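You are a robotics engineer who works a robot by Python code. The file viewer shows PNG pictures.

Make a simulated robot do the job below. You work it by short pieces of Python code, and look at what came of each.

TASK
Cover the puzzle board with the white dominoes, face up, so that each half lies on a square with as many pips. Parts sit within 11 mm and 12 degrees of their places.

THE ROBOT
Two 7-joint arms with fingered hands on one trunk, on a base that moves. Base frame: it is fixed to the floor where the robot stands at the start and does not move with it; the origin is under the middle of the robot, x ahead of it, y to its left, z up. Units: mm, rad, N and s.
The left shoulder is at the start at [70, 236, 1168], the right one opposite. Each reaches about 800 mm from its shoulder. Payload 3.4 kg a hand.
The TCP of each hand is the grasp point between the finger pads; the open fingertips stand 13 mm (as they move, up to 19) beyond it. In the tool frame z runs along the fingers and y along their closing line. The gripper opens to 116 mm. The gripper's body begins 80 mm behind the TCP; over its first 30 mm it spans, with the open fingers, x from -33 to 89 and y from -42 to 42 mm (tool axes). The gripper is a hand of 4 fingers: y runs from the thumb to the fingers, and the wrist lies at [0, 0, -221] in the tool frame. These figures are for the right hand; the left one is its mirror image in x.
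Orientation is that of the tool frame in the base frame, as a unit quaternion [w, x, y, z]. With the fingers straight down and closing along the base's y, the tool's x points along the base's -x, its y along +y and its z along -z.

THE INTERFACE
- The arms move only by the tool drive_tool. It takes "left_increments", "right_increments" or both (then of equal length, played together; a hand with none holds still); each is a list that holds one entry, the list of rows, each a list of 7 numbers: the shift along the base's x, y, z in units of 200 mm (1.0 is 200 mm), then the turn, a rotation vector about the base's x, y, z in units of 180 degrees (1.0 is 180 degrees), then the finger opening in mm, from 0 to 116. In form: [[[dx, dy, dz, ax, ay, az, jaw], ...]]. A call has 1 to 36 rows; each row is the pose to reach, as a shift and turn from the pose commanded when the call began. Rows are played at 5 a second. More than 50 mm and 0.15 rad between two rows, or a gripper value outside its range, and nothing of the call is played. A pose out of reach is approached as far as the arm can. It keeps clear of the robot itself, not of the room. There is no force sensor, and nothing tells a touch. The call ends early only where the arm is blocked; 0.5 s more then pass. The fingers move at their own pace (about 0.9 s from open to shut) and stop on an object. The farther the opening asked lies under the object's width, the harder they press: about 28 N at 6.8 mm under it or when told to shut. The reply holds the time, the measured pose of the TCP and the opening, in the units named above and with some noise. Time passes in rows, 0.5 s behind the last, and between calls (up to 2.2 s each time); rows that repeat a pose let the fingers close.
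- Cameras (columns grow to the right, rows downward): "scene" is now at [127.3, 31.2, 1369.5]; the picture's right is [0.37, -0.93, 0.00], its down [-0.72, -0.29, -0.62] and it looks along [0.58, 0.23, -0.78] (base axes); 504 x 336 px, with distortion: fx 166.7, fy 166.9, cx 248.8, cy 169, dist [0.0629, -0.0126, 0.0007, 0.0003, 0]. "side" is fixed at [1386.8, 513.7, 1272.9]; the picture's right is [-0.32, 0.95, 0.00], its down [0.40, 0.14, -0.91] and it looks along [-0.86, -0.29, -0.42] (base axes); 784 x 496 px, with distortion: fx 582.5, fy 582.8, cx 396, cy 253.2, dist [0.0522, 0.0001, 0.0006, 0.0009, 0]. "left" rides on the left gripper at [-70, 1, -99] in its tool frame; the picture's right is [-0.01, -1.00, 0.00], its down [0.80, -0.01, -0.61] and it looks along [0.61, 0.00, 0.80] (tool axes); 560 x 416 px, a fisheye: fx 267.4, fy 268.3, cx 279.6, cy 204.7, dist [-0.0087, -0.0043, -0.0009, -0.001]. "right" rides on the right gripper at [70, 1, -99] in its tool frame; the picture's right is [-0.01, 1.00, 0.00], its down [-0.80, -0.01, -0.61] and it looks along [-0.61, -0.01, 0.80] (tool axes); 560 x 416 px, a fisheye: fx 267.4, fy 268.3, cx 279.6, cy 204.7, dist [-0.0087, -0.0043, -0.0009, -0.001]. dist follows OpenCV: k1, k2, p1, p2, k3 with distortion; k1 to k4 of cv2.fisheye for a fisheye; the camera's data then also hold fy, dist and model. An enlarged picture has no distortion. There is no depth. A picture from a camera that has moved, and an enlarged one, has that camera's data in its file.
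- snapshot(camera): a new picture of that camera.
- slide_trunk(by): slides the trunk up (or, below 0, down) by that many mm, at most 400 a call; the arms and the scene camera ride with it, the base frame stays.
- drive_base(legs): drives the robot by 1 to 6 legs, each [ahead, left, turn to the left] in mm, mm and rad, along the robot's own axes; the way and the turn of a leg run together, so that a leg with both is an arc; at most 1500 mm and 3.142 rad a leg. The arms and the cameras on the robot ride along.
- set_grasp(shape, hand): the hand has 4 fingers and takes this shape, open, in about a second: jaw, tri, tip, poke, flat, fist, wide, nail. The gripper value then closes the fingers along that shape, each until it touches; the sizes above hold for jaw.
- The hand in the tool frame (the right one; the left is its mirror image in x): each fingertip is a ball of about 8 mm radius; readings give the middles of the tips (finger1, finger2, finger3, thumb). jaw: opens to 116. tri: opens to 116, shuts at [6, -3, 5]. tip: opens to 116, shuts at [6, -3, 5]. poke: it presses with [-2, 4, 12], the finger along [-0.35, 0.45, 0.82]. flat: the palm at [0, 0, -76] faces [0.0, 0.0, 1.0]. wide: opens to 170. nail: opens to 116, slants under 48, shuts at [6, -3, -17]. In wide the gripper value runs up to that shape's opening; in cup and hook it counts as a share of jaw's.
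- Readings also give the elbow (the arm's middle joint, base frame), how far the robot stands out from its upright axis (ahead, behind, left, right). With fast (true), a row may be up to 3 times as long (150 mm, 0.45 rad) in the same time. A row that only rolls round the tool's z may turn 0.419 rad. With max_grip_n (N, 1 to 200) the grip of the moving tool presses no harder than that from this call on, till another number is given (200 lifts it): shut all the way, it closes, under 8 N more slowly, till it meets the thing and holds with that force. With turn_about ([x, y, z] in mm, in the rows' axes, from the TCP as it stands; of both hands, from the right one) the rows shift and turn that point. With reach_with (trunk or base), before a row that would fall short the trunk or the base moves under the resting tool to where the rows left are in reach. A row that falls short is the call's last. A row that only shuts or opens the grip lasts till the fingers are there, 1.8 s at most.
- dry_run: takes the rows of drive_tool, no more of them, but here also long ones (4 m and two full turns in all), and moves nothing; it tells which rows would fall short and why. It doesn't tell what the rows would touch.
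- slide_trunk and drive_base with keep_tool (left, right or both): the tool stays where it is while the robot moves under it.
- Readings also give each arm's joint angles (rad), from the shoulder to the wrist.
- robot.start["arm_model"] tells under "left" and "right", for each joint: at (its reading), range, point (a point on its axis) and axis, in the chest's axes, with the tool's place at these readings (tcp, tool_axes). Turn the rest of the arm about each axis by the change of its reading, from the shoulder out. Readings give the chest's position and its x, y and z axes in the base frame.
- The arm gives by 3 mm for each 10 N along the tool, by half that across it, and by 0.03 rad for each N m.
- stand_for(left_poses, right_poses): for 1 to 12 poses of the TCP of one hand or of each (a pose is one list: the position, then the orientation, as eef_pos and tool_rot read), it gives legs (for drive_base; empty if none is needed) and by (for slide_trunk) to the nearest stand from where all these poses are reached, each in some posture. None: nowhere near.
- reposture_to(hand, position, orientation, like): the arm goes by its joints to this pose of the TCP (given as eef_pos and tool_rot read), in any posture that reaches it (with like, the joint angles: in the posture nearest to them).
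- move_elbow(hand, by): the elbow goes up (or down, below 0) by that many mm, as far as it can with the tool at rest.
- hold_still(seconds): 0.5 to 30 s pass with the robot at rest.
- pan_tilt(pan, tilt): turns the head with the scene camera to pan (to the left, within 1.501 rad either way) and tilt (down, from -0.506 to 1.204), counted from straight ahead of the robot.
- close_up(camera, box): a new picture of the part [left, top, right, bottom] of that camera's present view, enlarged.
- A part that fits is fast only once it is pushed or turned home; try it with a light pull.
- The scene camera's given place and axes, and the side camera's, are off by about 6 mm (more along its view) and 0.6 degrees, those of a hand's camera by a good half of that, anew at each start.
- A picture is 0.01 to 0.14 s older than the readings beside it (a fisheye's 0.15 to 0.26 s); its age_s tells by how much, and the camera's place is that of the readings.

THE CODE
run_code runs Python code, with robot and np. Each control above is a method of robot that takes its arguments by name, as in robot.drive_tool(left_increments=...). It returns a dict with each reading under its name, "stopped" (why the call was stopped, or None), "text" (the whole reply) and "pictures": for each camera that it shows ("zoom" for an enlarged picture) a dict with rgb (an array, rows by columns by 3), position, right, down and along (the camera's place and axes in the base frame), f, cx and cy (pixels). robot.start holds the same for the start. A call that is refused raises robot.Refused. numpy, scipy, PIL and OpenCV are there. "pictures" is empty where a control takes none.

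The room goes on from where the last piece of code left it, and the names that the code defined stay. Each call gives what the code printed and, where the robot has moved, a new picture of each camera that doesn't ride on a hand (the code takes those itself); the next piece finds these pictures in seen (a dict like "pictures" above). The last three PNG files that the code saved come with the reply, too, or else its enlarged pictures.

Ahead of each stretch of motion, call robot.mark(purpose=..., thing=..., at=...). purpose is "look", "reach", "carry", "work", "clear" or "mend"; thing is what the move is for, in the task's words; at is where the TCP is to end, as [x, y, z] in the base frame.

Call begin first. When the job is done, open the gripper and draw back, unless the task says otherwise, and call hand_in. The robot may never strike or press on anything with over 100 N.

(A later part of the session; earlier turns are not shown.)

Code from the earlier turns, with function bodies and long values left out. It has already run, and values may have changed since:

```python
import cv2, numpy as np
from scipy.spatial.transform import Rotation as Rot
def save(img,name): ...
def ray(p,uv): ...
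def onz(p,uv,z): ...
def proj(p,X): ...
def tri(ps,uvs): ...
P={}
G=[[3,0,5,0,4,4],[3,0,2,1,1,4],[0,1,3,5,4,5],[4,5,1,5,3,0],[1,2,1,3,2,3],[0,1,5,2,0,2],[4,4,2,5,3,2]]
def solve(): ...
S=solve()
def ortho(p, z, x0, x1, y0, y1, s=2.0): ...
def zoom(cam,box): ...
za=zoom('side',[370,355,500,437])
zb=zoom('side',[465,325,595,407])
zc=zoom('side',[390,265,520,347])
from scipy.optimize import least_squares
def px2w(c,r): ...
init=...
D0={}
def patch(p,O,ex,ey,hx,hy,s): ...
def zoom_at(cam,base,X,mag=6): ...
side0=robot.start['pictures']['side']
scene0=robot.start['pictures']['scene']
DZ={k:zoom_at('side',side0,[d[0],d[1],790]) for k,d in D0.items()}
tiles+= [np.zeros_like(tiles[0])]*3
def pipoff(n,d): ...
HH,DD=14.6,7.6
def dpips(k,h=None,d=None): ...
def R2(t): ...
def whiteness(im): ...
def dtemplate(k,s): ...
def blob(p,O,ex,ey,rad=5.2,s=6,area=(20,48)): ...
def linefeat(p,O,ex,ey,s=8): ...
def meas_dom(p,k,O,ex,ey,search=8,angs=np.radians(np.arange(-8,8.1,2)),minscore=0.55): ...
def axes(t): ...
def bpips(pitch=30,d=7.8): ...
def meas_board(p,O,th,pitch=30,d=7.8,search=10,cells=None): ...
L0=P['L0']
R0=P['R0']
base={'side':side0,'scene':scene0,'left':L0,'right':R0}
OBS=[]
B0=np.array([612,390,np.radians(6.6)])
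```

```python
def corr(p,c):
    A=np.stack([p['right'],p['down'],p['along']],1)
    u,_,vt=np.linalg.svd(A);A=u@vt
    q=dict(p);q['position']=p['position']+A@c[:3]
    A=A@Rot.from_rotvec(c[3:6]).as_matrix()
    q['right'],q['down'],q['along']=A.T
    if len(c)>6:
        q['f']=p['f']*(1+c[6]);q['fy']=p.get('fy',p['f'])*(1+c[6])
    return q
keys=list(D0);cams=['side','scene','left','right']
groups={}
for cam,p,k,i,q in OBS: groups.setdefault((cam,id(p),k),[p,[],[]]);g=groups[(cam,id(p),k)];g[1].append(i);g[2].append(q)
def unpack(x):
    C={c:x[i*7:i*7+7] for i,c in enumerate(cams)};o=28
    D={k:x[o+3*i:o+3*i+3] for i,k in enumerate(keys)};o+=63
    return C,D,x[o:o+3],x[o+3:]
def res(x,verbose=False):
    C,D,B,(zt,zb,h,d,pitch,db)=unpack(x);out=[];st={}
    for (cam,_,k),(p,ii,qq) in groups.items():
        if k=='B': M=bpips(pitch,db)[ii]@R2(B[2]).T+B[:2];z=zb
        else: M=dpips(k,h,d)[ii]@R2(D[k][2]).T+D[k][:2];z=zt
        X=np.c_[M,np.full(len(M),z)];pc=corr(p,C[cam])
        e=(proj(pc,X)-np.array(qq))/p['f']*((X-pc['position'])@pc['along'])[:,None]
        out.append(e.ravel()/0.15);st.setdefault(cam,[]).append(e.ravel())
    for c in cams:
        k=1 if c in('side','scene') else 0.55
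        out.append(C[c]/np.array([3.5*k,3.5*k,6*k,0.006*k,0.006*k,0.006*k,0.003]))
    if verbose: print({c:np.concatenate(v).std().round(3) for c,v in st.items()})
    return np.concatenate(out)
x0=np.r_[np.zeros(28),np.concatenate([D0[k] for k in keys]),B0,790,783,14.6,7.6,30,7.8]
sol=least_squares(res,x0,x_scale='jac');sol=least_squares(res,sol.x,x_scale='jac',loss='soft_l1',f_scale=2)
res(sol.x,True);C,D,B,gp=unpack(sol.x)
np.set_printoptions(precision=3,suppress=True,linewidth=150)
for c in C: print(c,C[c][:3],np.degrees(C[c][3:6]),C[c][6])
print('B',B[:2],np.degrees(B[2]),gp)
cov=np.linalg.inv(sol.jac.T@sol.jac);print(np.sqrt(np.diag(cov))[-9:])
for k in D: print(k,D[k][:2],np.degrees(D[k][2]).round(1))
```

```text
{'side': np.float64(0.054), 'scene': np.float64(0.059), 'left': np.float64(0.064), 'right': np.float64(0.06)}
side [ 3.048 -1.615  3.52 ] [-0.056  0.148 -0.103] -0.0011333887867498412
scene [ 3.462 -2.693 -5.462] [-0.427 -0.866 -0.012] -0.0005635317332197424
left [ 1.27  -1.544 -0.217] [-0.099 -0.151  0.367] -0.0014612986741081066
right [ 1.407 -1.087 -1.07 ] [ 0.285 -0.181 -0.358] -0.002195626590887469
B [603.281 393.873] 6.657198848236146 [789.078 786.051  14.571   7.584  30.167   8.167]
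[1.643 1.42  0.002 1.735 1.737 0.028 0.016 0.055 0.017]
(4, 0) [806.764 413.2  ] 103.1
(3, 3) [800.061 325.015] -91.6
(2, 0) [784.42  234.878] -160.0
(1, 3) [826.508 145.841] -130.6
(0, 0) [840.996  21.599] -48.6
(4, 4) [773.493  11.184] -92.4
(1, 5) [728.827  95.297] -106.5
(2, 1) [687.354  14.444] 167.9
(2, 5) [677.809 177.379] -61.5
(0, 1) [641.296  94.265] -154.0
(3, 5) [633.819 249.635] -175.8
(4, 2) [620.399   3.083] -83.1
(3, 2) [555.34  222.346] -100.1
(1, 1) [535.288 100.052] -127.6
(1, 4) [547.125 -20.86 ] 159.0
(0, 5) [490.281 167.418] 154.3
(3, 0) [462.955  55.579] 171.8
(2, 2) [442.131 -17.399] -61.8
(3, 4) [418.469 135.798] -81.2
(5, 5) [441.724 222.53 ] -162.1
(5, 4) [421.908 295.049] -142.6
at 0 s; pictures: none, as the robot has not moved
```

```python
ZT,ZB,HH,DD,PITCH,DB=gp
def grid(im,U,V,s,step=5,lab=True):
    im=im.copy()
    for u in np.arange(np.ceil(U.min()/step)*step,U.max(),step):
        j=int(round((u-U.min())*s));cv2.line(im,(j,0),(j,6),(255,255,0),1);cv2.putText(im,'%g'%u,(j-8,18),0,0.35,(255,255,0),1)
    for v in np.arange(np.ceil(V.min()/step)*step,V.max(),step):
        i=int(round((V.max()-v)*s));cv2.line(im,(0,i),(6,i),(255,255,0),1);cv2.putText(im,'%g'%v,(8,i+4),0,0.35,(255,255,0),1)
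    return im
def gam(im,g=0.6): return (255*(im/255.)**g).astype(np.uint8)
# silhouette edges of top faces: far edges seen from each camera
rows=[]
for (cam,_,k),(p,ii,qq) in groups.items():
    if k=='B': continue
    pc=corr(p,C[cam]);ex,ey=axes(D[k][2]);O=np.r_[D[k][:2],ZT];v=pc['position']-O;v/=np.linalg.norm(v)
    for nm,n,t,h0,hl in (('L',ex,ey,28.5,9),('L',-ex,ey,28.5,9),('W',ey,ex,13.5,20),('W',-ey,ex,13.5,20)):
        if v@n<-0.1:
            im,ok,U,V=patch(pc,O+h0*n,n,t,3,hl,20);w=whiteness(im).mean(0)
            if not ok.all(): continue
            a=np.median(w[10:25]);b=np.median(w[-15:])
            if a-b<50: continue
            e=h0-3+(np.clip((w-b)/(a-b),0,1)[25:].sum()+25)/20
            rows.append((nm,cam,round(-v@n/v[2],2),e))
for nm in 'LW':
    for cam in cams:
        r=np.array([(a[2],a[3]) for a in rows if a[0]==nm and a[1]==cam])
        if len(r): print(nm,cam,r[np.argsort(r[:,0])].round(2).tolist())
k=(4,0);pc=corr(DZ[k],C['side']);ex,ey=axes(D[k][2])
im,ok,U,V=patch(pc,np.r_[D[k][:2],ZT]-13.5*ey,ex,np.array([0,0,1.]),36,20,12);a=grid(gam(im),U,V,12)
save(a,'a.png')
ex,ey=axes(B[2])
ims=[]
for (cam,_,k),(p,ii,qq) in groups.items():
    if k=='B':
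        im,ok,U,V=patch(corr(p,C[cam]),[B[0],B[1],ZB],-ey,ex,125,140,3);ims.append(grid(gam(im),U,V,3,step=10))
save(np.hstack(ims[:2]),'b.png')
```

```text
L side [[0.43, 28.28], [0.47, 28.34], [0.86, 28.18], [0.9, 28.2], [1.09, 28.15], [1.19, 27.99], [1.21, 28.01], [1.22, 28.09], [1.33, 27.98], [1.35, 27.96], [1.36, 27.9], [1.58, 27.76], [1.74, 27.71], [1.75, 27.91], [1.76, 27.8], [1.85, 27.7], [2.04, 27.68]]
L scene [[0.14, 28.93], [0.22, 28.88], [0.32, 28.72], [0.38, 28.72], [0.4, 28.65], [0.45, 28.71], [0.46, 28.61], [0.52, 28.54], [0.54, 28.58], [0.56, 28.6], [0.61, 28.52], [0.68, 28.52], [0.7, 28.57], [0.84, 28.48], [0.89, 28.46], [0.93, 28.42], [1.17, 28.36]]
L left [[0.24, 28.44], [0.43, 28.55], [0.51, 28.38], [0.71, 28.43]]
L right [[0.13, 28.68], [0.16, 28.85], [0.28, 28.48], [0.39, 28.48], [0.45, 28.49], [0.48, 28.36], [0.57, 28.52], [0.59, 28.43], [0.67, 28.5], [0.74, 28.38], [0.83, 28.21], [0.84, 28.27], [1.15, 28.29]]
W side [[0.38, 13.36], [0.43, 13.29], [0.84, 13.13], [0.86, 13.16], [1.05, 13.06], [1.19, 12.9], [1.21, 12.97], [1.21, 12.88], [1.21, 12.92], [1.31, 12.94], [1.45, 13.0], [1.51, 12.63], [1.58, 12.82], [1.61, 12.71], [1.65, 12.8], [1.69, 12.68], [2.09, 12.47], [2.23, 12.5]]
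W scene [[0.13, 14.01], [0.15, 13.92], [0.18, 13.82], [0.28, 13.94], [0.31, 13.71], [0.44, 13.46], [0.48, 13.55], [0.48, 13.56], [0.52, 13.56], [0.66, 13.44], [0.77, 13.53], [0.83, 13.32], [0.95, 13.4], [0.95, 13.47], [1.13, 13.25], [1.28, 13.38]]
W left [[0.15, 13.81], [0.21, 13.55], [0.29, 13.57], [0.42, 13.58], [0.63, 13.4], [0.7, 13.54]]
W right [[0.19, 13.48], [0.22, 13.66], [0.25, 13.5], [0.27, 13.68], [0.27, 13.61], [0.3, 13.64], [0.53, 13.44], [0.54, 13.44], [0.62, 13.24], [0.65, 13.43], [0.72, 13.18], [0.86, 13.25], [1.05, 13.24], [1.1, 13.12]]
at 0 s; pictures: a.png, b.png
```

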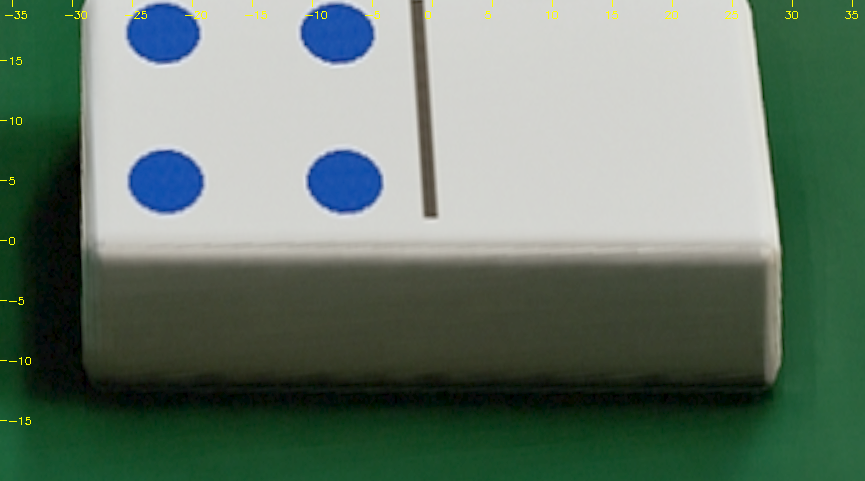

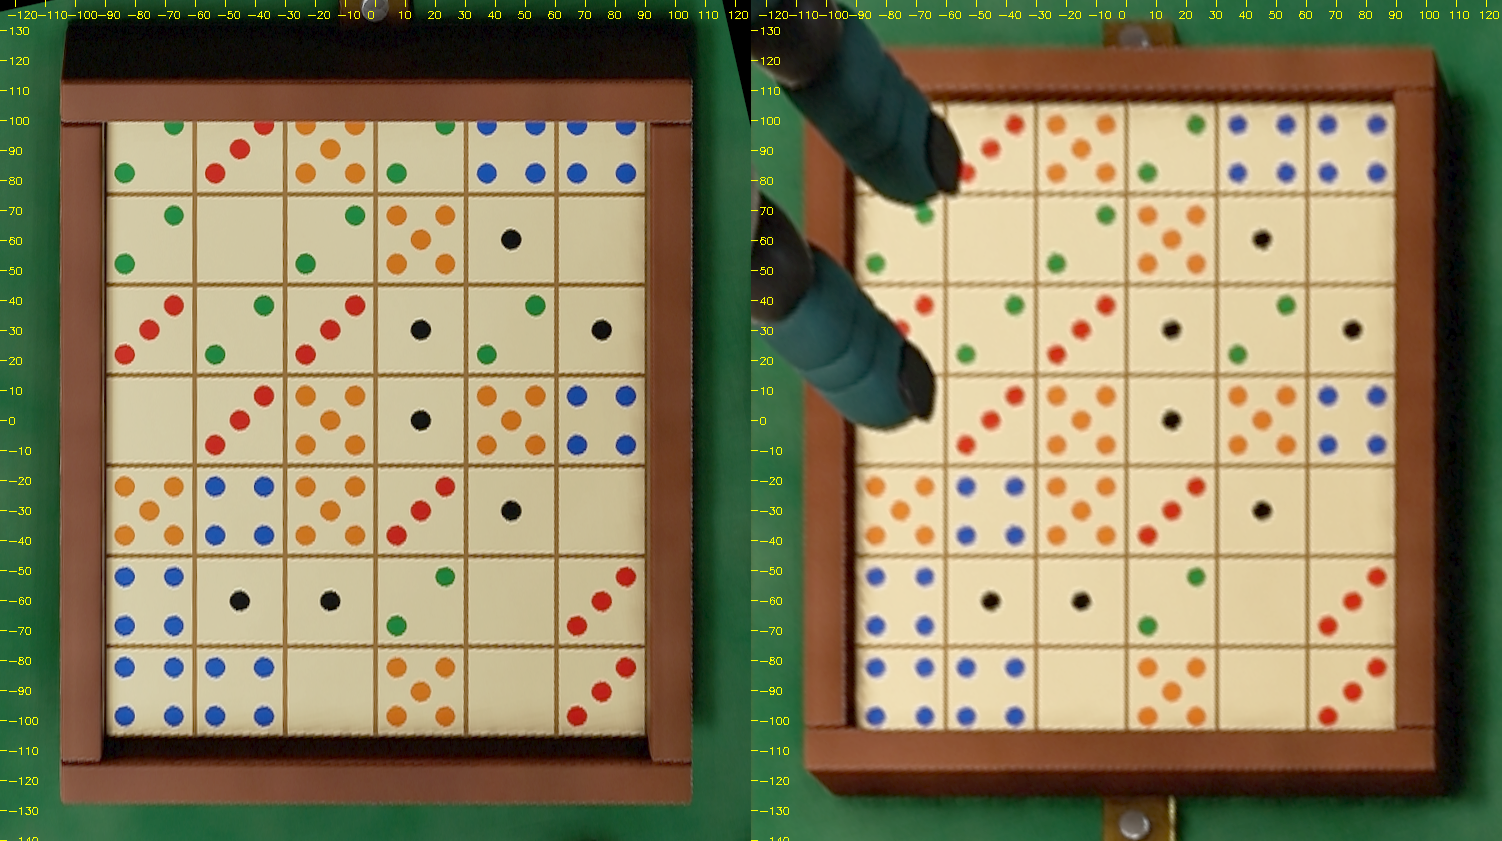

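```python
za=zoom('side',[190,0,640,200]);save(gam(za['rgb'],0.7),'a.png')
zs=zoom('scene',[130,100,400,336]);save(cv2.resize(gam(zs['rgb'],0.7),None,fx=2,fy=2),'b.png')
print(zs['rgb'].shape)
sc=corr(scene0,C['scene']);sd=corr(side0,C['side']);rc=corr(R0,C['right']);lc=corr(L0,C['left'])
print('table corners',onz(sc,[(165,190),(320,233),(215,119)],776),onz(sd,[(97,397),(587,475),(566,268),(262,241)],776))
o=ortho(sc,0,-400,1200,-900,900,0.55)
for x in range(-400,1200,100): cv2.putText(o,str(x),(2,int((1200-x)*.55)+4),0,0.4,(255,255,0),1)
for y in range(-900,900,100): cv2.putText(o,str(y),(int((900-y)*.55)-10,12),0,0.4,(255,255,0),1)
save(o,'c.png')
```

```text
(332, 504, 3)
table corners [[ 329.662  494.349  776.   ]
 [ 394.033 -120.354  776.   ]
 [ 836.737  547.215  776.   ]] [[ 920.638  -53.528  776.   ]
 [ 851.835  558.767  776.   ]
 [ 328.357  500.625  776.   ]
 [ 406.993 -114.868  776.   ]]
at 0 s; pictures: a.png, b.png, c.png
```

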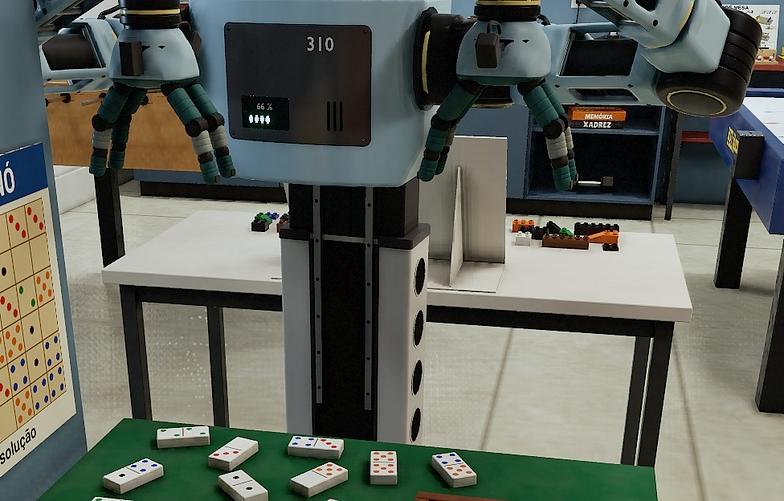

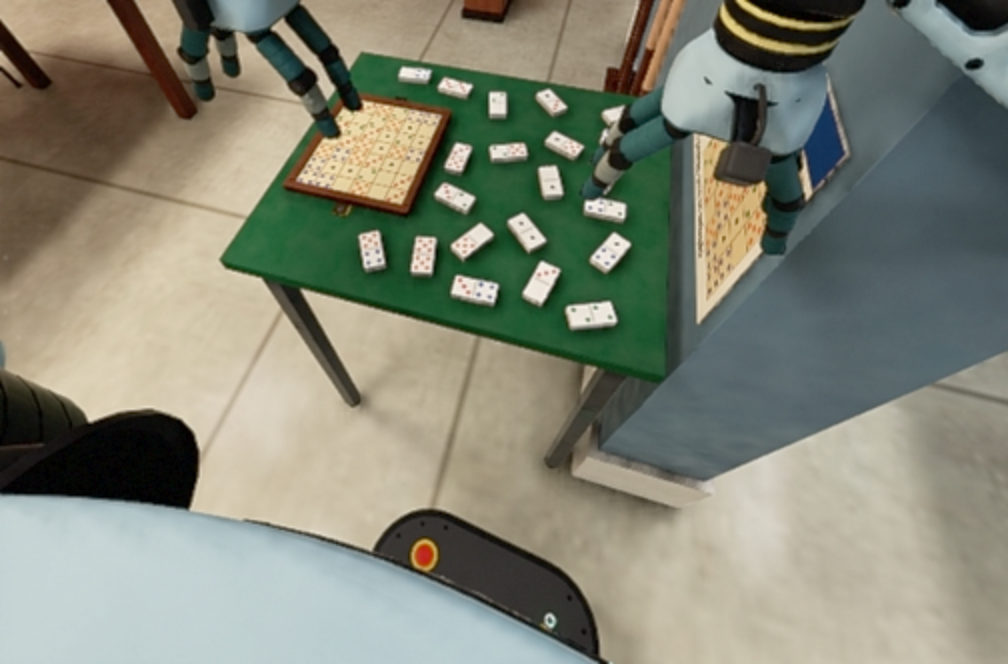

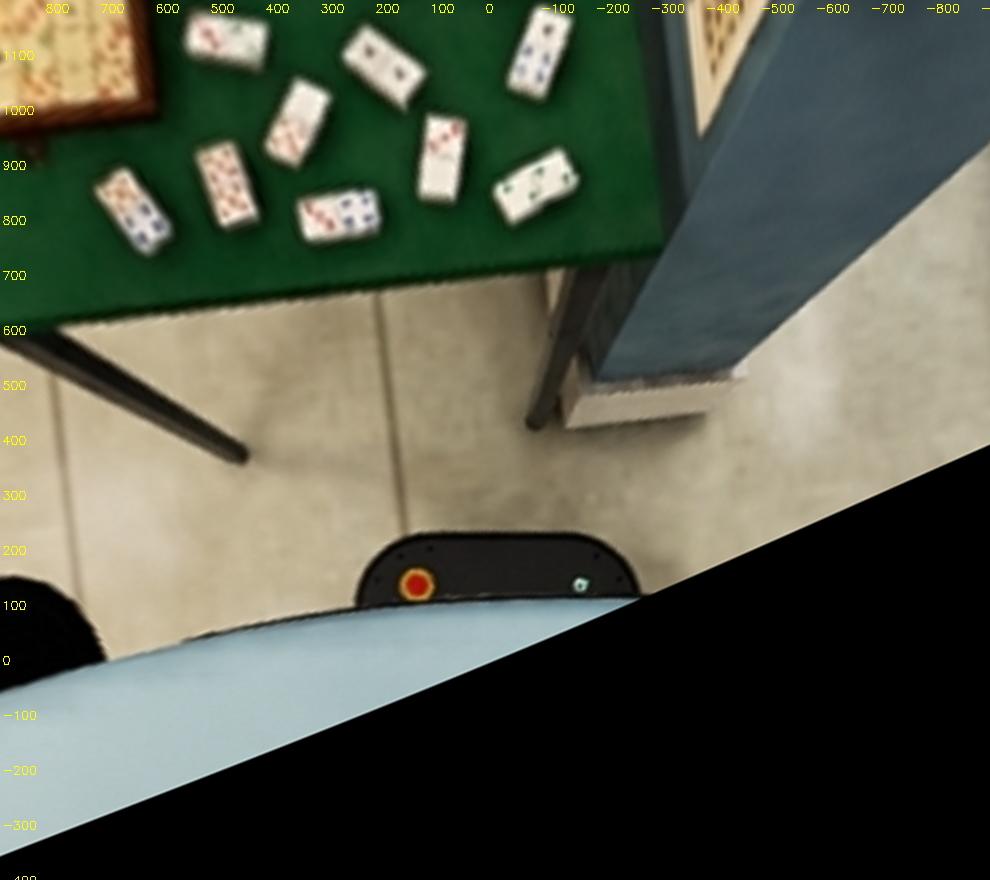

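```python
def q2R(q): return Rot.from_quat([q[1],q[2],q[3],q[0]]).as_matrix()
def tipsW(r,h='left'): return np.array(r[h+'_eef_pos'])+np.array(r[h+'_fingertips'])@q2R(r[h+'_tool_rot']).T
def drawball(im,p,X,rad=8,col=(255,255,0)):
    v=X-p['position'];v/=np.linalg.norm(v);a=np.cross(v,[0,0,1]);a/=np.linalg.norm(a);b=np.cross(v,a)
    t=np.linspace(0,2*np.pi,40)[:,None];uv=proj(p,X+rad*(np.cos(t)*a+np.sin(t)*b))
    for q in uv: cv2.circle(im,(int(round(q[0])),int(round(q[1]))),0,col,-1)
T=tipsW(robot.start);print(T)
p=corr(zoom_at('side',side0,T.mean(0)+[0,0,20]),C['side']);im=gam(p['rgb'],0.55)
for X in T: drawball(im,p,X)
save(cv2.resize(im,None,fx=1.5,fy=1.5),'a.png')
p=corr(zoom_at('scene',scene0,T.mean(0),5),C['scene']);im=gam(p['rgb'],0.55)
for X in T: drawball(im,p,X)
save(cv2.resize(im,None,fx=2,fy=2),'b.png')
ims=[]
for box in ([95,130,205,250],[360,130,470,250]):
    p=corr(zoom('left',box),C['left']);im=gam(p['rgb'],0.55)
    for X in T: drawball(im,p,X)
    ims.append(im)
save(np.hstack(ims),'c.png')
```

```text
[[ 401.891  382.291 1090.83 ]
 [ 363.191  382.991 1090.606]
 [ 362.889  249.589 1090.173]
 [ 401.19   250.69  1090.694]]
at 0 s; pictures: a.png, b.png, c.png
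```

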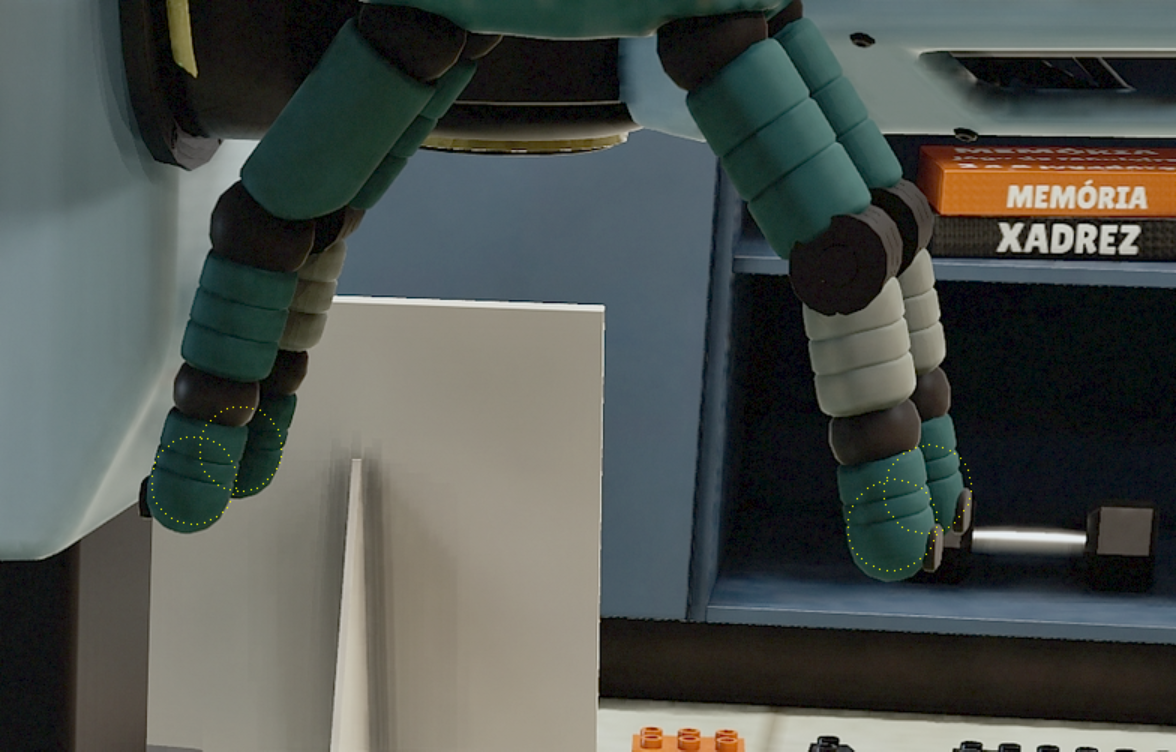

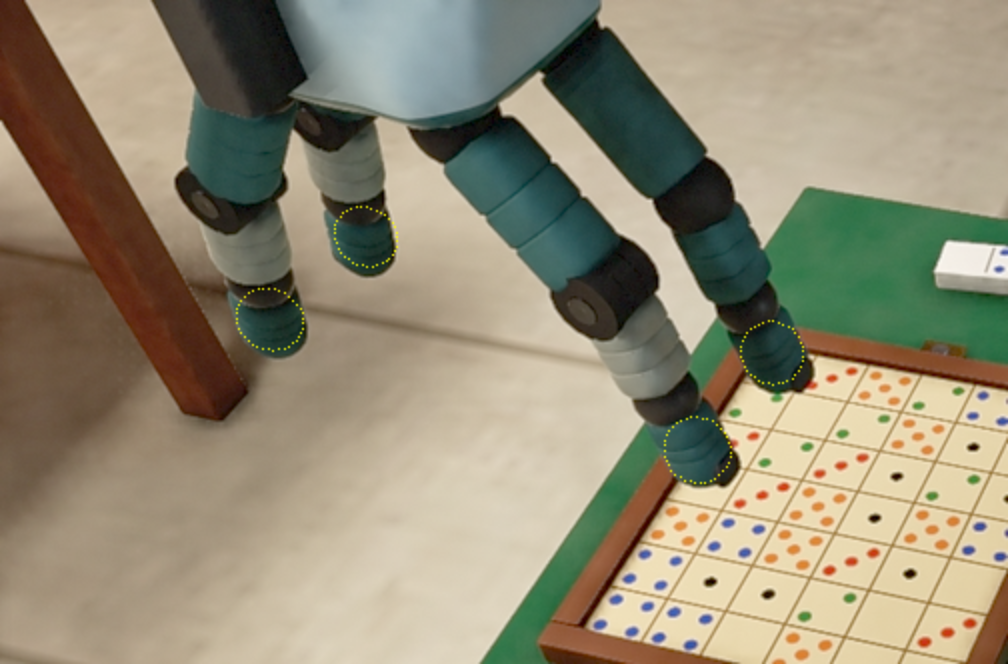

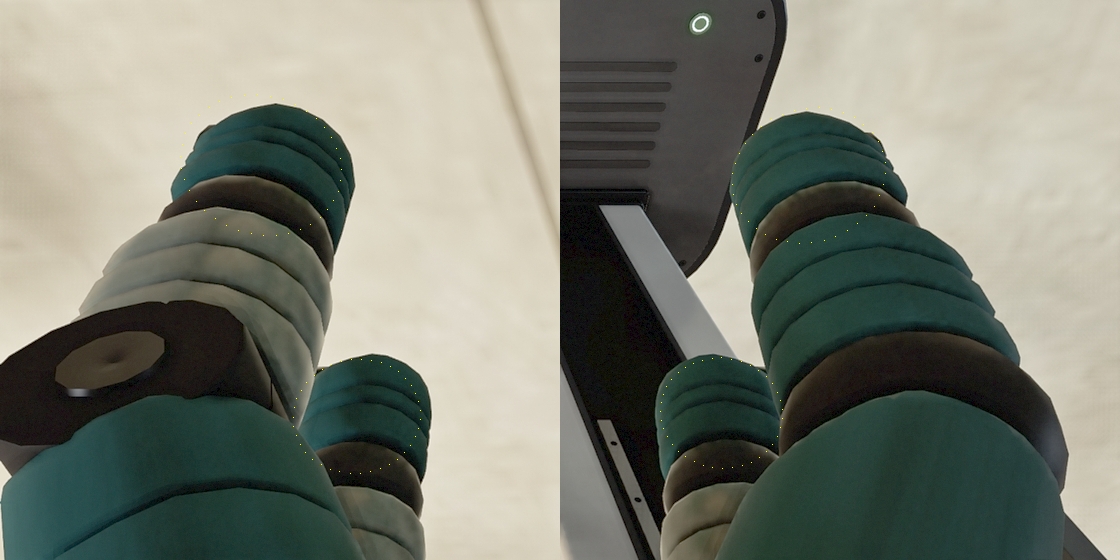

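```python
pz=corr(zs,C['scene'])
print('poster low near corner',tri([pz,sd],[(699/2,322/2),(233.5,237)]))
print('poster top near corner',tri([pz,sd],[(851/2,156/2),(215.5,82)]))
# pillar edge
for uv in [(600/2,450/2),(700/2,340/2),(850/2,180/2)]:
    d=ray(pz,uv)[0];print('scene az',np.degrees(np.arctan2(d[1],d[0])))
for uv in [(208,5),(240,250)]:
    d=ray(sd,uv)[0];print('side az',np.degrees(np.arctan2(d[1],d[0])))
d1=ray(pz,(350,170))[0][:2];d2=ray(sd,(240,250))[0][:2]
t=np.linalg.solve(np.c_[d1,-d2],sd['position'][:2]-pz['position'][:2]);print('pillar corner',pz['position'][:2]+t[0]*d1)
print('base front',onz(pz,[(430/2,510/2),(570/2,570/2),(375/2,550/2),(598/2,650/2)],230))
print('legs',onz(pz,[(354/2,402/2),(552/2,464/2),(675/2,505/2),(572/2,472/2)],0))
AM=robot.start['arm_model']
def fk(q,h='left'):
    m=AM[h];R=np.eye(3);t=np.zeros(3);pts=[];axs=[]
    for i in range(7):
        p=np.array(m['point'][i]);a=np.array(m['axis'][i]);a=a/np.linalg.norm(a)
        pts.append(R@p+t);axs.append(R@a)
        Ri=Rot.from_rotvec(a*(q[i]-m['at'][i])).as_matrix()
        t=R@(p-Ri@p)+t;R=R@Ri
    return R@np.array(m['tcp'])+t,R@np.array(m['tool_axes']).T,np.array(pts),np.array(axs)
for e in (0.035,0.2,0.4,0.6,1,1.5,2,2.5):
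    q=np.array(AM['left']['at']);q[3]=e;X,R_,pts,_=fk(q);print(e,np.linalg.norm(pts[5]-pts[1]).round(1))
z1=zoom('scene',[300,0,504,200]);z2=zoom('scene',[0,0,230,170])
save(cv2.resize(gam(z1['rgb'],0.7),None,fx=1.6,fy=1.6),'a.png');save(cv2.resize(gam(z2['rgb'],0.7),None,fx=1.6,fy=1.6),'b.png')
```

```text
poster low near corner (array([ 469.705, -140.146,  807.61 ]), [np.float64(1.0313799230176555), np.float64(1.0313799230178826)])
poster top near corner (array([ 464.577, -139.998, 1108.169]), [np.float64(2.1283897339267237), np.float64(2.128389733926978)])
scene az -29.409897538275633
scene az -28.30789102721558
scene az -28.094752505611257
side az -144.76310740109557
side az -144.83258702491364
pillar corner [ 446.111 -144.178]
base front [[ 204.029  140.217  230.   ]
 [ 217.637 -141.665  230.   ]
 [ 104.841  210.478  230.   ]
 [ 128.651 -214.289  230.   ]]
legs [[ 366.436  457.98     0.   ]
 [ 425.635  -79.936    0.   ]
 [ 452.944 -376.233    0.   ]
 [ 427.384 -130.817    0.   ]]
0.035 577.9
0.2 579.9
0.4 576.9
0.6 568.3
1 534.1
1.5 461.8
2 360.9
2.5 238.1
at 0 s; pictures: a.png, b.png
```

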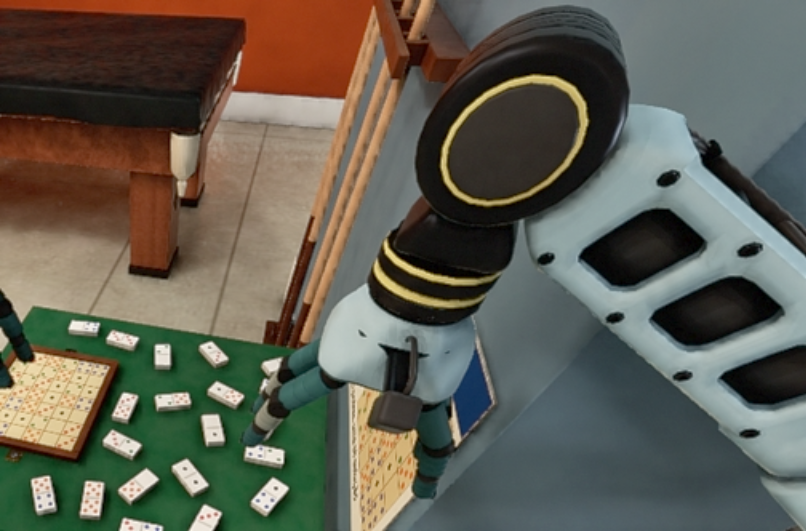

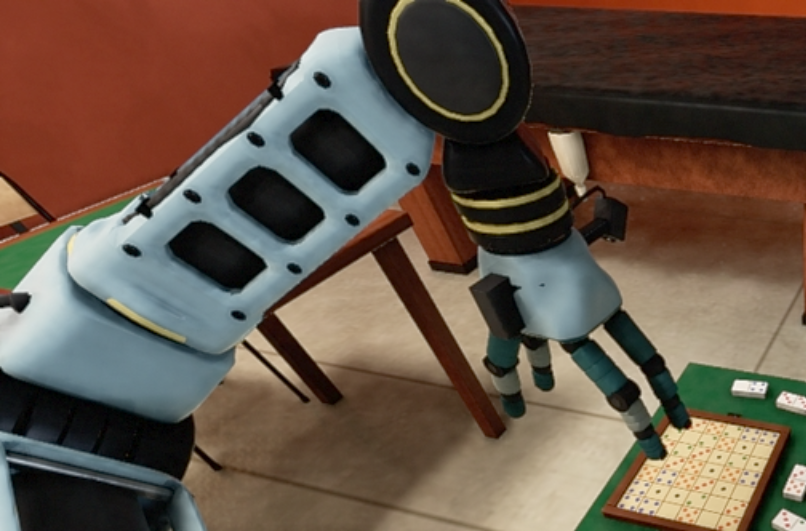

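```python
def wrap(a): return (a+np.pi)%(2*np.pi)-np.pi
def cellxy(q): return B[:2]+R2(B[2])@np.array([(q[0]-3)*PITCH,(q[1]-2.5)*PITCH])
SL={};CELLS={}
for kk,a,b in S[0]:
    k=kk if kk in D else kk[::-1]
    if G[a[0]][a[1]]!=k[0]: a,b=b,a
    assert (G[a[0]][a[1]],G[b[0]][b[1]])==k
    pa,pb=cellxy(a),cellxy(b);SL[k]=np.r_[(pa+pb)/2,np.arctan2(*(pb-pa)[::-1])];CELLS[k]=(a,b)
def Rtool(psi):  # camera of the left hand points along psi from the TCP
    return Rot.from_euler('z',psi).as_matrix()@np.diag([-1.,1,-1])
def ik(Xc,Rc,q0,ez,h='left'):
    rg=np.array(AM[h]['range']).copy();rg[6]=[-9,9]
    def f(q):
        X,R_,pts,_=fk(q,h)
        return np.r_[X-Xc,300*Rot.from_matrix(R_@Rc.T).as_rotvec(),0.05*(pts[3][2]-ez)]
    s=least_squares(f,np.clip(q0,rg[:,0]+1e-3,rg[:,1]-1e-3),bounds=(rg[:,0],rg[:,1]),max_nfev=60)
    return s.x,np.abs(s.fun[:6]).max(),fk(s.x,h)[2][3]
def ikw(st,X,psi,ez=0,q0=None):
    Rz=Rot.from_euler('z',-st[2]).as_matrix()
    return ik(Rz@(np.array(X)-[st[0],st[1],st[3]]),Rz@Rtool(psi),np.array([1.3,1.2,-1.3,1.5,1.6,-1.3,0]) if q0 is None else q0,ez)
ST1=(69,52,np.radians(-20),1168);ST2=(152,72,np.radians(-35),1168)
LW,WW,TH=57.6,27.4,13.0
def rectdist(pt,d):
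    u=np.abs(R2(-d[2])@(pt-d[:2]))-[LW/2,WW/2];return np.linalg.norm(np.maximum(u,0))
for k in D:
    tips=[D[k][:2]+R2(D[k][2])@np.array([a,b]) for a in(-19,19) for b in(-29,29)]
    cl=min((rectdist(t,D[j])-8,j) for t in tips for j in D if j!=k)
    cb=min(np.linalg.norm(np.maximum(np.abs(R2(-B[2])@(t-B[:2]))-[121,106],0))-8 for t in tips)
    s='%s th %5.0f slot %s %5.0f clr %4.1f %s brd %3.0f'%(k,np.degrees(D[k][2]),SL[k][:2].round(),np.degrees(SL[k][2]),cl[0],cl[1],cb)
    for st in (ST1,ST2):
        for X in (np.r_[D[k][:2],795],np.r_[SL[k][:2],815]):
            q,e,el=ikw(st,X,-np.pi/2)
            s+=' | e%3.0f q2 %.2f q4 %.2f dead %4.0f'%(e,q[1],q[3],np.degrees(wrap(np.pi/2-q[6])))
    print(s)
print([robot.snapshot(camera='left').get('left_eef_pos') for i in range(3)])
print(robot.snapshot(camera='left')['text'])
print('white table',onz(sd,[(249,157),(586,178)],750))
```

```text
(4, 0) th   103 slot [687. 328.]  -173 clr 26.2 (3, 3) brd  44 | e 29 q2 0.69 q4 0.20 dead  100 | e  0 q2 1.11 q4 1.27 dead   64 | e  0 q2 1.46 q4 1.08 dead   83 | e  0 q2 1.85 q4 1.90 dead   51
(3, 3) th   -92 slot [537. 310.]     7 clr 36.6 (4, 0) brd  27 | e 18 q2 0.56 q4 0.20 dead   92 | e  0 q2 1.62 q4 2.02 dead   42 | e  0 q2 1.41 q4 1.31 dead   66 | e  0 q2 2.28 q4 2.45 dead   41
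(2, 0) th  -160 slot [643. 444.]     7 clr 19.8 (3, 3) brd  43 | e  8 q2 0.41 q4 0.20 dead   83 | e  0 q2 1.40 q4 1.32 dead   78 | e  0 q2 1.31 q4 1.46 dead   49 | e  0 q2 2.16 q4 1.85 dead   72
(1, 3) th  -131 slot [633. 397.]    97 clr 41.8 (2, 0) brd 140 | e 39 q2 0.28 q4 0.20 dead   75 | e  0 q2 1.40 q4 1.48 dead   68 | e  0 q2 0.94 q4 1.16 dead   50 | e  0 q2 2.15 q4 1.99 dead   62
(0, 0) th   -49 slot [534. 340.]     7 clr 11.2 (4, 4) brd 265 | e 70 q2 0.11 q4 0.20 dead   64 | e  0 q2 1.65 q4 2.01 dead   47 | e  0 q2 0.44 q4 0.72 dead   55 | e  0 q2 2.39 q4 2.42 dead   49
(4, 4) th   -92 slot [506. 443.]    97 clr  1.9 (0, 0) brd 263 | e 31 q2 0.05 q4 0.20 dead   61 | e  0 q2 1.90 q4 1.93 dead   67 | e  0 q2 0.69 q4 1.22 dead   30 | e  0 q2 2.57 q4 2.24 dead   73
(1, 5) th  -106 slot [607. 364.]   -83 clr 16.3 (0, 1) brd 168 | e  0 q2 0.27 q4 0.72 dead   60 | e  0 q2 1.45 q4 1.66 dead   58 | e  0 q2 1.07 q4 1.64 dead   23 | e  0 q2 2.18 q4 2.15 dead   55
(2, 1) th   168 slot [653. 354.]     7 clr 18.7 (4, 2) brd 239 | e  0 q2 0.13 q4 0.83 dead   48 | e  0 q2 1.27 q4 1.44 dead   63 | e  0 q2 0.86 q4 1.66 dead   10 | e  0 q2 2.01 q4 1.99 dead   54
(2, 5) th   -62 slot [663. 401.]   -83 clr 19.6 (0, 1) brd  81 | e  0 q2 0.78 q4 1.30 dead   45 | e  0 q2 1.29 q4 1.31 dead   73 | e  0 q2 1.42 q4 1.95 dead   23 | e  0 q2 2.05 q4 1.87 dead   64
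(0, 1) th  -154 slot [580. 330.]    97 clr 19.3 (4, 2) brd 154 | e  0 q2 0.64 q4 1.39 dead   31 | e  0 q2 1.47 q4 1.82 dead   50 | e  0 q2 1.18 q4 2.00 dead    6 | e  0 q2 2.19 q4 2.29 dead   46
(3, 5) th  -176 slot [690. 434.]   -83 clr 13.4 (2, 5) brd   3 | e  0 q2 1.10 q4 1.58 dead   44 | e  0 q2 1.17 q4 1.05 dead   84 | e  0 q2 1.75 q4 2.13 dead   30 | e  0 q2 1.99 q4 1.69 dead   72
(4, 2) th   -83 slot [697. 374.]    97 clr  5.0 (2, 1) brd 257 | e  0 q2 0.37 q4 1.26 dead   24 | e  0 q2 1.12 q4 1.14 dead   74 | e  0 q2 0.85 q4 1.88 dead   -5 | e  0 q2 1.90 q4 1.79 dead   61
(3, 2) th  -100 slot [560. 374.]  -173 clr 10.7 (3, 5) brd  24 | e  0 q2 1.21 q4 1.93 dead   28 | e  0 q2 1.64 q4 1.86 dead   56 | e  0 q2 1.80 q4 2.41 dead   14 | e  0 q2 2.37 q4 2.28 dead   57
(1, 1) th  -128 slot [540. 417.]    97 clr  8.8 (0, 5) brd 136 | e  0 q2 0.83 q4 1.88 dead    9 | e  0 q2 1.76 q4 1.86 dead   63 | e  0 q2 1.20 q4 2.35 dead  -16 | e  0 q2 2.52 q4 2.24 dead   68
(1, 4) th   159 slot [627. 321.]  -173 clr 23.6 (4, 2) brd 257 | e  0 q2 0.39 q4 1.53 dead    7 | e  0 q2 1.31 q4 1.61 dead   54 | e  0 q2 0.73 q4 2.02 dead  -21 | e  0 q2 2.02 q4 2.14 dead   46
(0, 5) th   154 slot [513. 383.]   -83 clr 12.1 (3, 2) brd  65 | e  0 q2 1.12 q4 2.14 dead    8 | e  0 q2 1.79 q4 2.03 dead   55 | e  8 q2 1.53 q4 2.51 dead   -9 | e  0 q2 2.57 q4 2.38 dead   62
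(3, 0) th   172 slot [610. 471.]  -173 clr  7.1 (2, 2) brd 185 | e  0 q2 0.69 q4 2.04 dead   -9 | e  0 q2 1.57 q4 1.43 dead   79 | e  0 q2 0.87 q4 2.42 dead  -40 | e  0 q2 2.30 q4 1.89 dead   78
(2, 2) th   -62 slot [669. 478.]     7 clr 21.0 (3, 0) brd 256 | e  0 q2 0.42 q4 1.90 dead  -16 | e  0 q2 1.27 q4 1.06 dead   89 | e  0 q2 0.54 q4 2.24 dead  -46 | e  0 q2 2.08 q4 1.65 dead   80
(3, 4) th   -81 slot [583. 437.]  -173 clr  8.6 (0, 5) brd 118 | e  0 q2 1.01 q4 2.34 dead  -11 | e  0 q2 1.64 q4 1.64 dead   70 | e 25 q2 0.93 q4 2.51 dead  -44 | e  0 q2 2.37 q4 2.06 dead   71
(5, 5) th  -162 slot [587. 407.]     7 clr  0.7 (0, 5) brd  40 | e  0 q2 1.39 q4 2.35 dead   11 | e  0 q2 1.61 q4 1.69 dead   64 | e 34 q2 1.81 q4 2.51 dead    4 | e  0 q2 2.33 q4 2.12 dead   64
(5, 4) th  -143 slot [550. 464.]  -173 clr 19.7 (5, 5) brd  31 | e  0 q2 1.77 q4 2.40 dead   28 | e  0 q2 1.77 q4 1.72 dead   73 | e 31 q2 2.49 q4 2.51 dead   44 | e  0 q2 2.52 q4 2.08 dead   78
[None, None, None]
taken
white table [[-228.426 -541.157  750.   ]
 [-357.353  510.773  750.   ]]
at 0 s; pictures: none, as the robot has not moved
```

```python
print('white legs',onz(lc,[(250,202),(264,257)],0))
print('white corner',tri([lc,sd],[(225,315),(586,178)]))
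z=zoom('left',[200,80,520,350]);save(gam(z['rgb'],0.7),'a.png')
def smooth(n):
    t=np.arange(1,n+1)/n;return t*t*(3-2*t)
def bez(pts,t):
    pts=[np.array(p,float) for p in pts]
    while len(pts)>1: pts=[(1-t)*a+t*b for a,b in zip(pts[:-1],pts[1:])]
    return pts[0]
r0=np.array(robot.start['right_eef_pos'])
rowsR=[list((bez([r0,[325,-50,1075],[320,-290,960]],t)-r0)/200)+[0,0,0,116-76*t] for t in smooth(12)]
d=robot.dry_run(right_increments=[rowsR]);print(d['text'])
```

```text
white legs [[-442.985  475.512    0.   ]
 [-904.633  413.124    0.   ]]
white corner (array([-388.792,  507.95 ,  737.761]), [np.float64(3.824779743024634), np.float64(3.8247797430244574)])
every row is in reach
right fingertips at the last pose, as now bent (base frame): [[299.0, -226.0, 956.0], [337.0, -226.0, 956.0], [337.0, -358.0, 956.0], [299.0, -358.0, 956.0]]
at 0 s; pictures: scene, side, a.png
```

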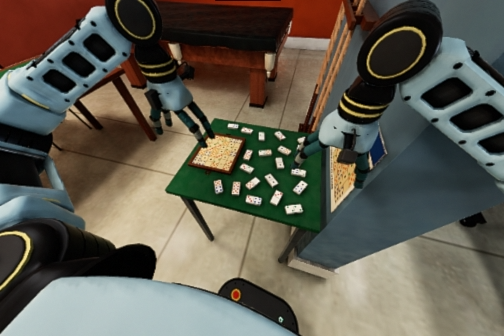

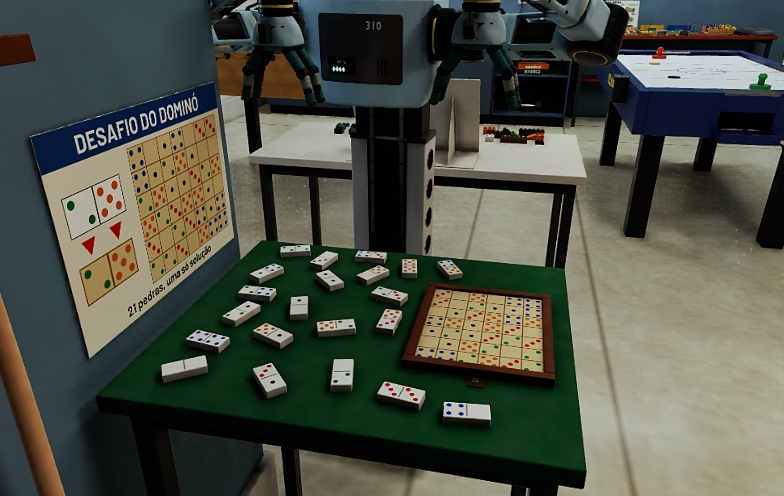

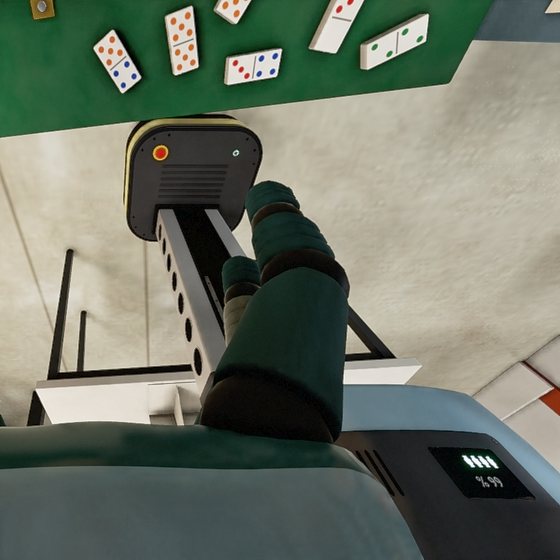

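```python
print(tri([lc,sc],[(331,117),(235.5,295)]))
o1=ortho(corr(zoom('left',[280,70,440,210]),C['left']),150,-400,500,-400,400,0.7)
o2=ortho(corr(P['R0z2'],C['right']),150,-400,500,-400,400,0.7)
for o in (o1,o2):
    for x in range(-400,500,100): cv2.putText(o,str(x),(2,int((500-x)*.7)+4),0,0.4,(255,255,0),1);cv2.line(o,(30,int((500-x)*.7)),(560,int((500-x)*.7)),(255,255,0),1)
    for y in range(-400,400,100): cv2.putText(o,str(y),(int((400-y)*.7)-10,12),0,0.4,(255,255,0),1);cv2.line(o,(int((400-y)*.7),15),(int((400-y)*.7),630),(255,255,0),1)
save(gam(np.hstack([o1,o2]),0.7),'a.png')
```

```text
(array([133.727, 120.044, 238.16 ]), [np.float64(1.5179184156856158), np.float64(1.517918415685676)])
at 0 s; pictures: a.png
```

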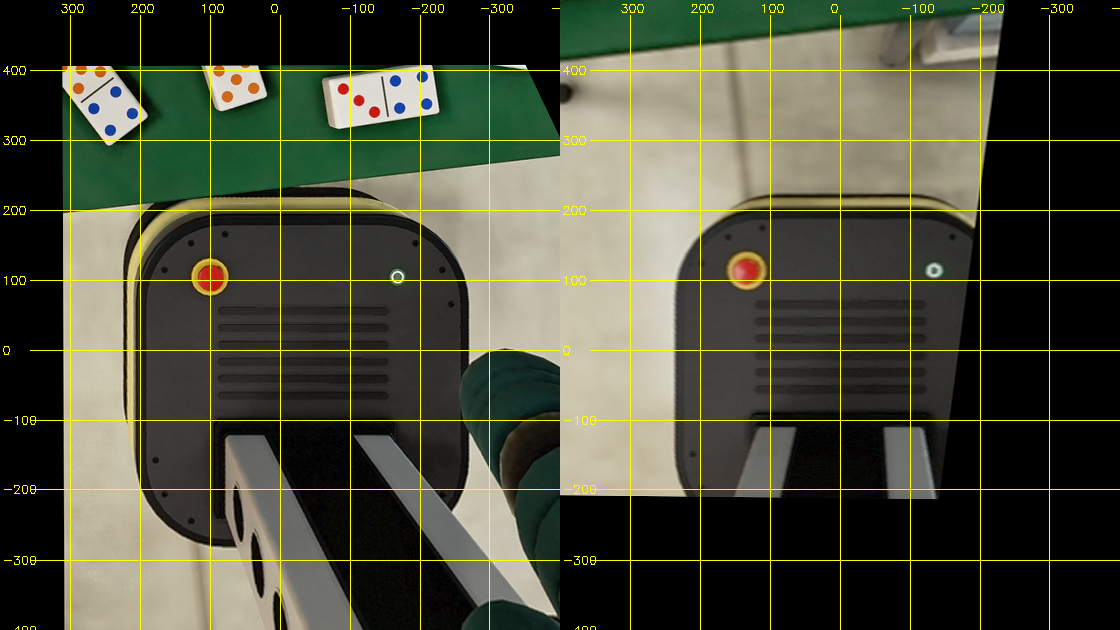

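```python
import random
ST=[(27,70,np.radians(-28),1168),(132,15,np.radians(-35),1168)]
INFO={}
for k in D:
    for si,st in enumerate(ST):
        v=[]
        for X in (np.r_[D[k][:2],792],np.r_[D[k][:2],830],np.r_[SL[k][:2],801],np.r_[SL[k][:2],840]):
            q,e,el=ikw(st,X,-np.pi/2);v.append((e<1 and 0.6<q[3]<2.47 and q[1]<2.48,np.degrees(wrap(np.pi/2-q[6])),q[3],q[1]))
        INFO[k,si]=(all(a[0] for a in v),v[0][1],v[2][1])
        print(k,si,INFO[k,si][0],np.round([v[0][1],v[2][1]]),np.round([a[2] for a in v],2),np.round([a[3] for a in v],2))
def sidecells(k):
    a,b=CELLS[k];d=(abs(b[1]-a[1]),abs(b[0]-a[0]))
    return [(q[0]+s*d[0],q[1]+s*d[1]) for q in(a,b) for s in(1,-1)]
OWN={q:k for k in CELLS for q in CELLS[k]}
SIDE={k:{OWN.get(q,'rim') for q in sidecells(k)} for k in CELLS}
```

```text
(4, 0) 0 False [100.  70.] [0.2  0.2  1.13 1.2 ] [0.83 0.84 1.14 1.24]
(4, 0) 1 True [105.  64.] [0.66 0.78 1.7  1.76] [1.27 1.38 1.85 1.92]
(3, 3) 0 False [92. 43.] [0.2  0.2  1.93 1.99] [0.69 0.7  1.65 1.71]
(3, 3) 1 True [81. 54.] [1.06 1.14 2.27 2.34] [1.35 1.46 2.33 2.42]
(2, 0) 0 False [83. 82.] [0.2  0.2  1.19 1.26] [0.55 0.56 1.43 1.52]
(2, 0) 1 True [62. 85.] [1.31 1.38 1.58 1.64] [1.34 1.42 2.08 2.15]
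(1, 3) 0 False [75. 71.] [0.2  0.2  1.36 1.42] [0.42 0.43 1.44 1.53]
(1, 3) 1 True [61. 75.] [1.05 1.13 1.76 1.82] [0.98 1.09 2.1  2.17]
(0, 0) 0 False [65. 49.] [0.2  0.2  1.92 1.98] [0.25 0.25 1.72 1.78]
(0, 0) 1 False [61. 62.] [0.7  0.82 2.22 2.29] [0.54 0.66 2.4  2.48]
(4, 4) 0 False [62. 68.] [0.2  0.2  1.84 1.9 ] [0.2  0.2  1.96 2.03]
(4, 4) 1 False [37. 86.] [1.24 1.31 2.   2.06] [0.82 0.91 2.57 2.57]
(1, 5) 0 False [66. 61.] [0.48 0.64 1.56 1.62] [0.35 0.41 1.52 1.61]
(1, 5) 1 True [33. 67.] [1.61 1.67 1.94 2.  ] [1.19 1.27 2.17 2.24]
(2, 1) 0 True [53. 67.] [0.66 0.78 1.32 1.38] [0.24 0.35 1.32 1.4 ]
(2, 1) 1 True [17. 67.] [1.69 1.75 1.79 1.84] [1.02 1.1  2.   2.07]
(2, 5) 0 True [50. 77.] [1.19 1.26 1.17 1.24] [0.86 0.96 1.32 1.41]
(2, 5) 1 True [35. 77.] [1.87 1.94 1.63 1.69] [1.63 1.63 2.   2.07]
(0, 1) 0 True [35. 52.] [1.3  1.36 1.73 1.78] [0.74 0.83 1.57 1.63]
(0, 1) 1 True [17. 59.] [1.99 2.05 2.1  2.16] [1.35 1.43 2.22 2.29]
(3, 5) 0 True [48. 92.] [1.49 1.55 0.87 0.96] [1.19 1.27 1.16 1.29]
(3, 5) 1 True [43. 86.] [2.01 2.08 1.41 1.47] [1.86 1.93 1.9  1.98]
(4, 2) 0 True [29. 81.] [1.17 1.25 0.98 1.06] [0.47 0.57 1.12 1.24]
(4, 2) 1 True [ 3. 74.] [1.94 2.   1.55 1.61] [1.05 1.12 1.86 1.93]
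(3, 2) 0 True [31. 58.] [1.86 1.92 1.76 1.82] [1.32 1.4  1.7  1.76]
(3, 2) 1 True [31. 69.] [2.32 2.39 2.06 2.12] [1.99 2.08 2.35 2.42]
(1, 1) 0 True [12. 65.] [1.82 1.88 1.77 1.83] [0.96 1.04 1.82 1.89]
(1, 1) 1 False [-0. 79.] [2.37 2.44 2.   2.06] [1.5  1.62 2.45 2.52]
(1, 4) 0 True [11. 57.] [1.47 1.53 1.51 1.57] [0.52 0.6  1.37 1.45]
(1, 4) 1 True [-15.  58.] [2.12 2.19 1.95 2.02] [0.95 1.04 2.04 2.11]
(0, 5) 0 True [11. 56.] [2.08 2.15 1.94 2.  ] [1.25 1.33 1.86 1.93]
(0, 5) 1 False [ 9. 73.] [2.51 2.51 2.16 2.23] [1.86 1.92 2.53 2.57]
(3, 0) 0 True [-6. 82.] [1.99 2.06 1.31 1.38] [0.84 0.92 1.63 1.68]
(3, 0) 1 False [-28.  90.] [2.5  2.51 1.61 1.67] [1.17 1.23 2.2  2.27]
(2, 2) 0 True [-13.  96.] [1.86 1.92 0.88 0.97] [0.57 0.65 1.27 1.38]
(2, 2) 1 True [-41.  94.] [2.37 2.45 1.35 1.41] [0.79 0.89 1.96 2.04]
(3, 4) 0 True [-7. 72.] [2.29 2.36 1.54 1.6 ] [1.16 1.25 1.69 1.76]
(3, 4) 1 False [-13.  82.] [2.51 2.51 1.81 1.87] [1.52 1.59 2.3  2.37]
(5, 5) 0 True [14. 67.] [2.29 2.37 1.58 1.64] [1.64 1.64 1.66 1.72]
(5, 5) 1 False [30. 76.] [2.51 2.51 1.89 1.95] [2.24 2.32 2.28 2.35]
(5, 4) 0 True [29. 75.] [2.35 2.42 1.62 1.68] [1.87 1.97 1.83 1.9 ]
(5, 4) 1 False [51. 89.] [2.51 2.51 1.82 1.88] [2.57 2.57 2.42 2.49]
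at 0 s; pictures: none, as the robot has not moved
```

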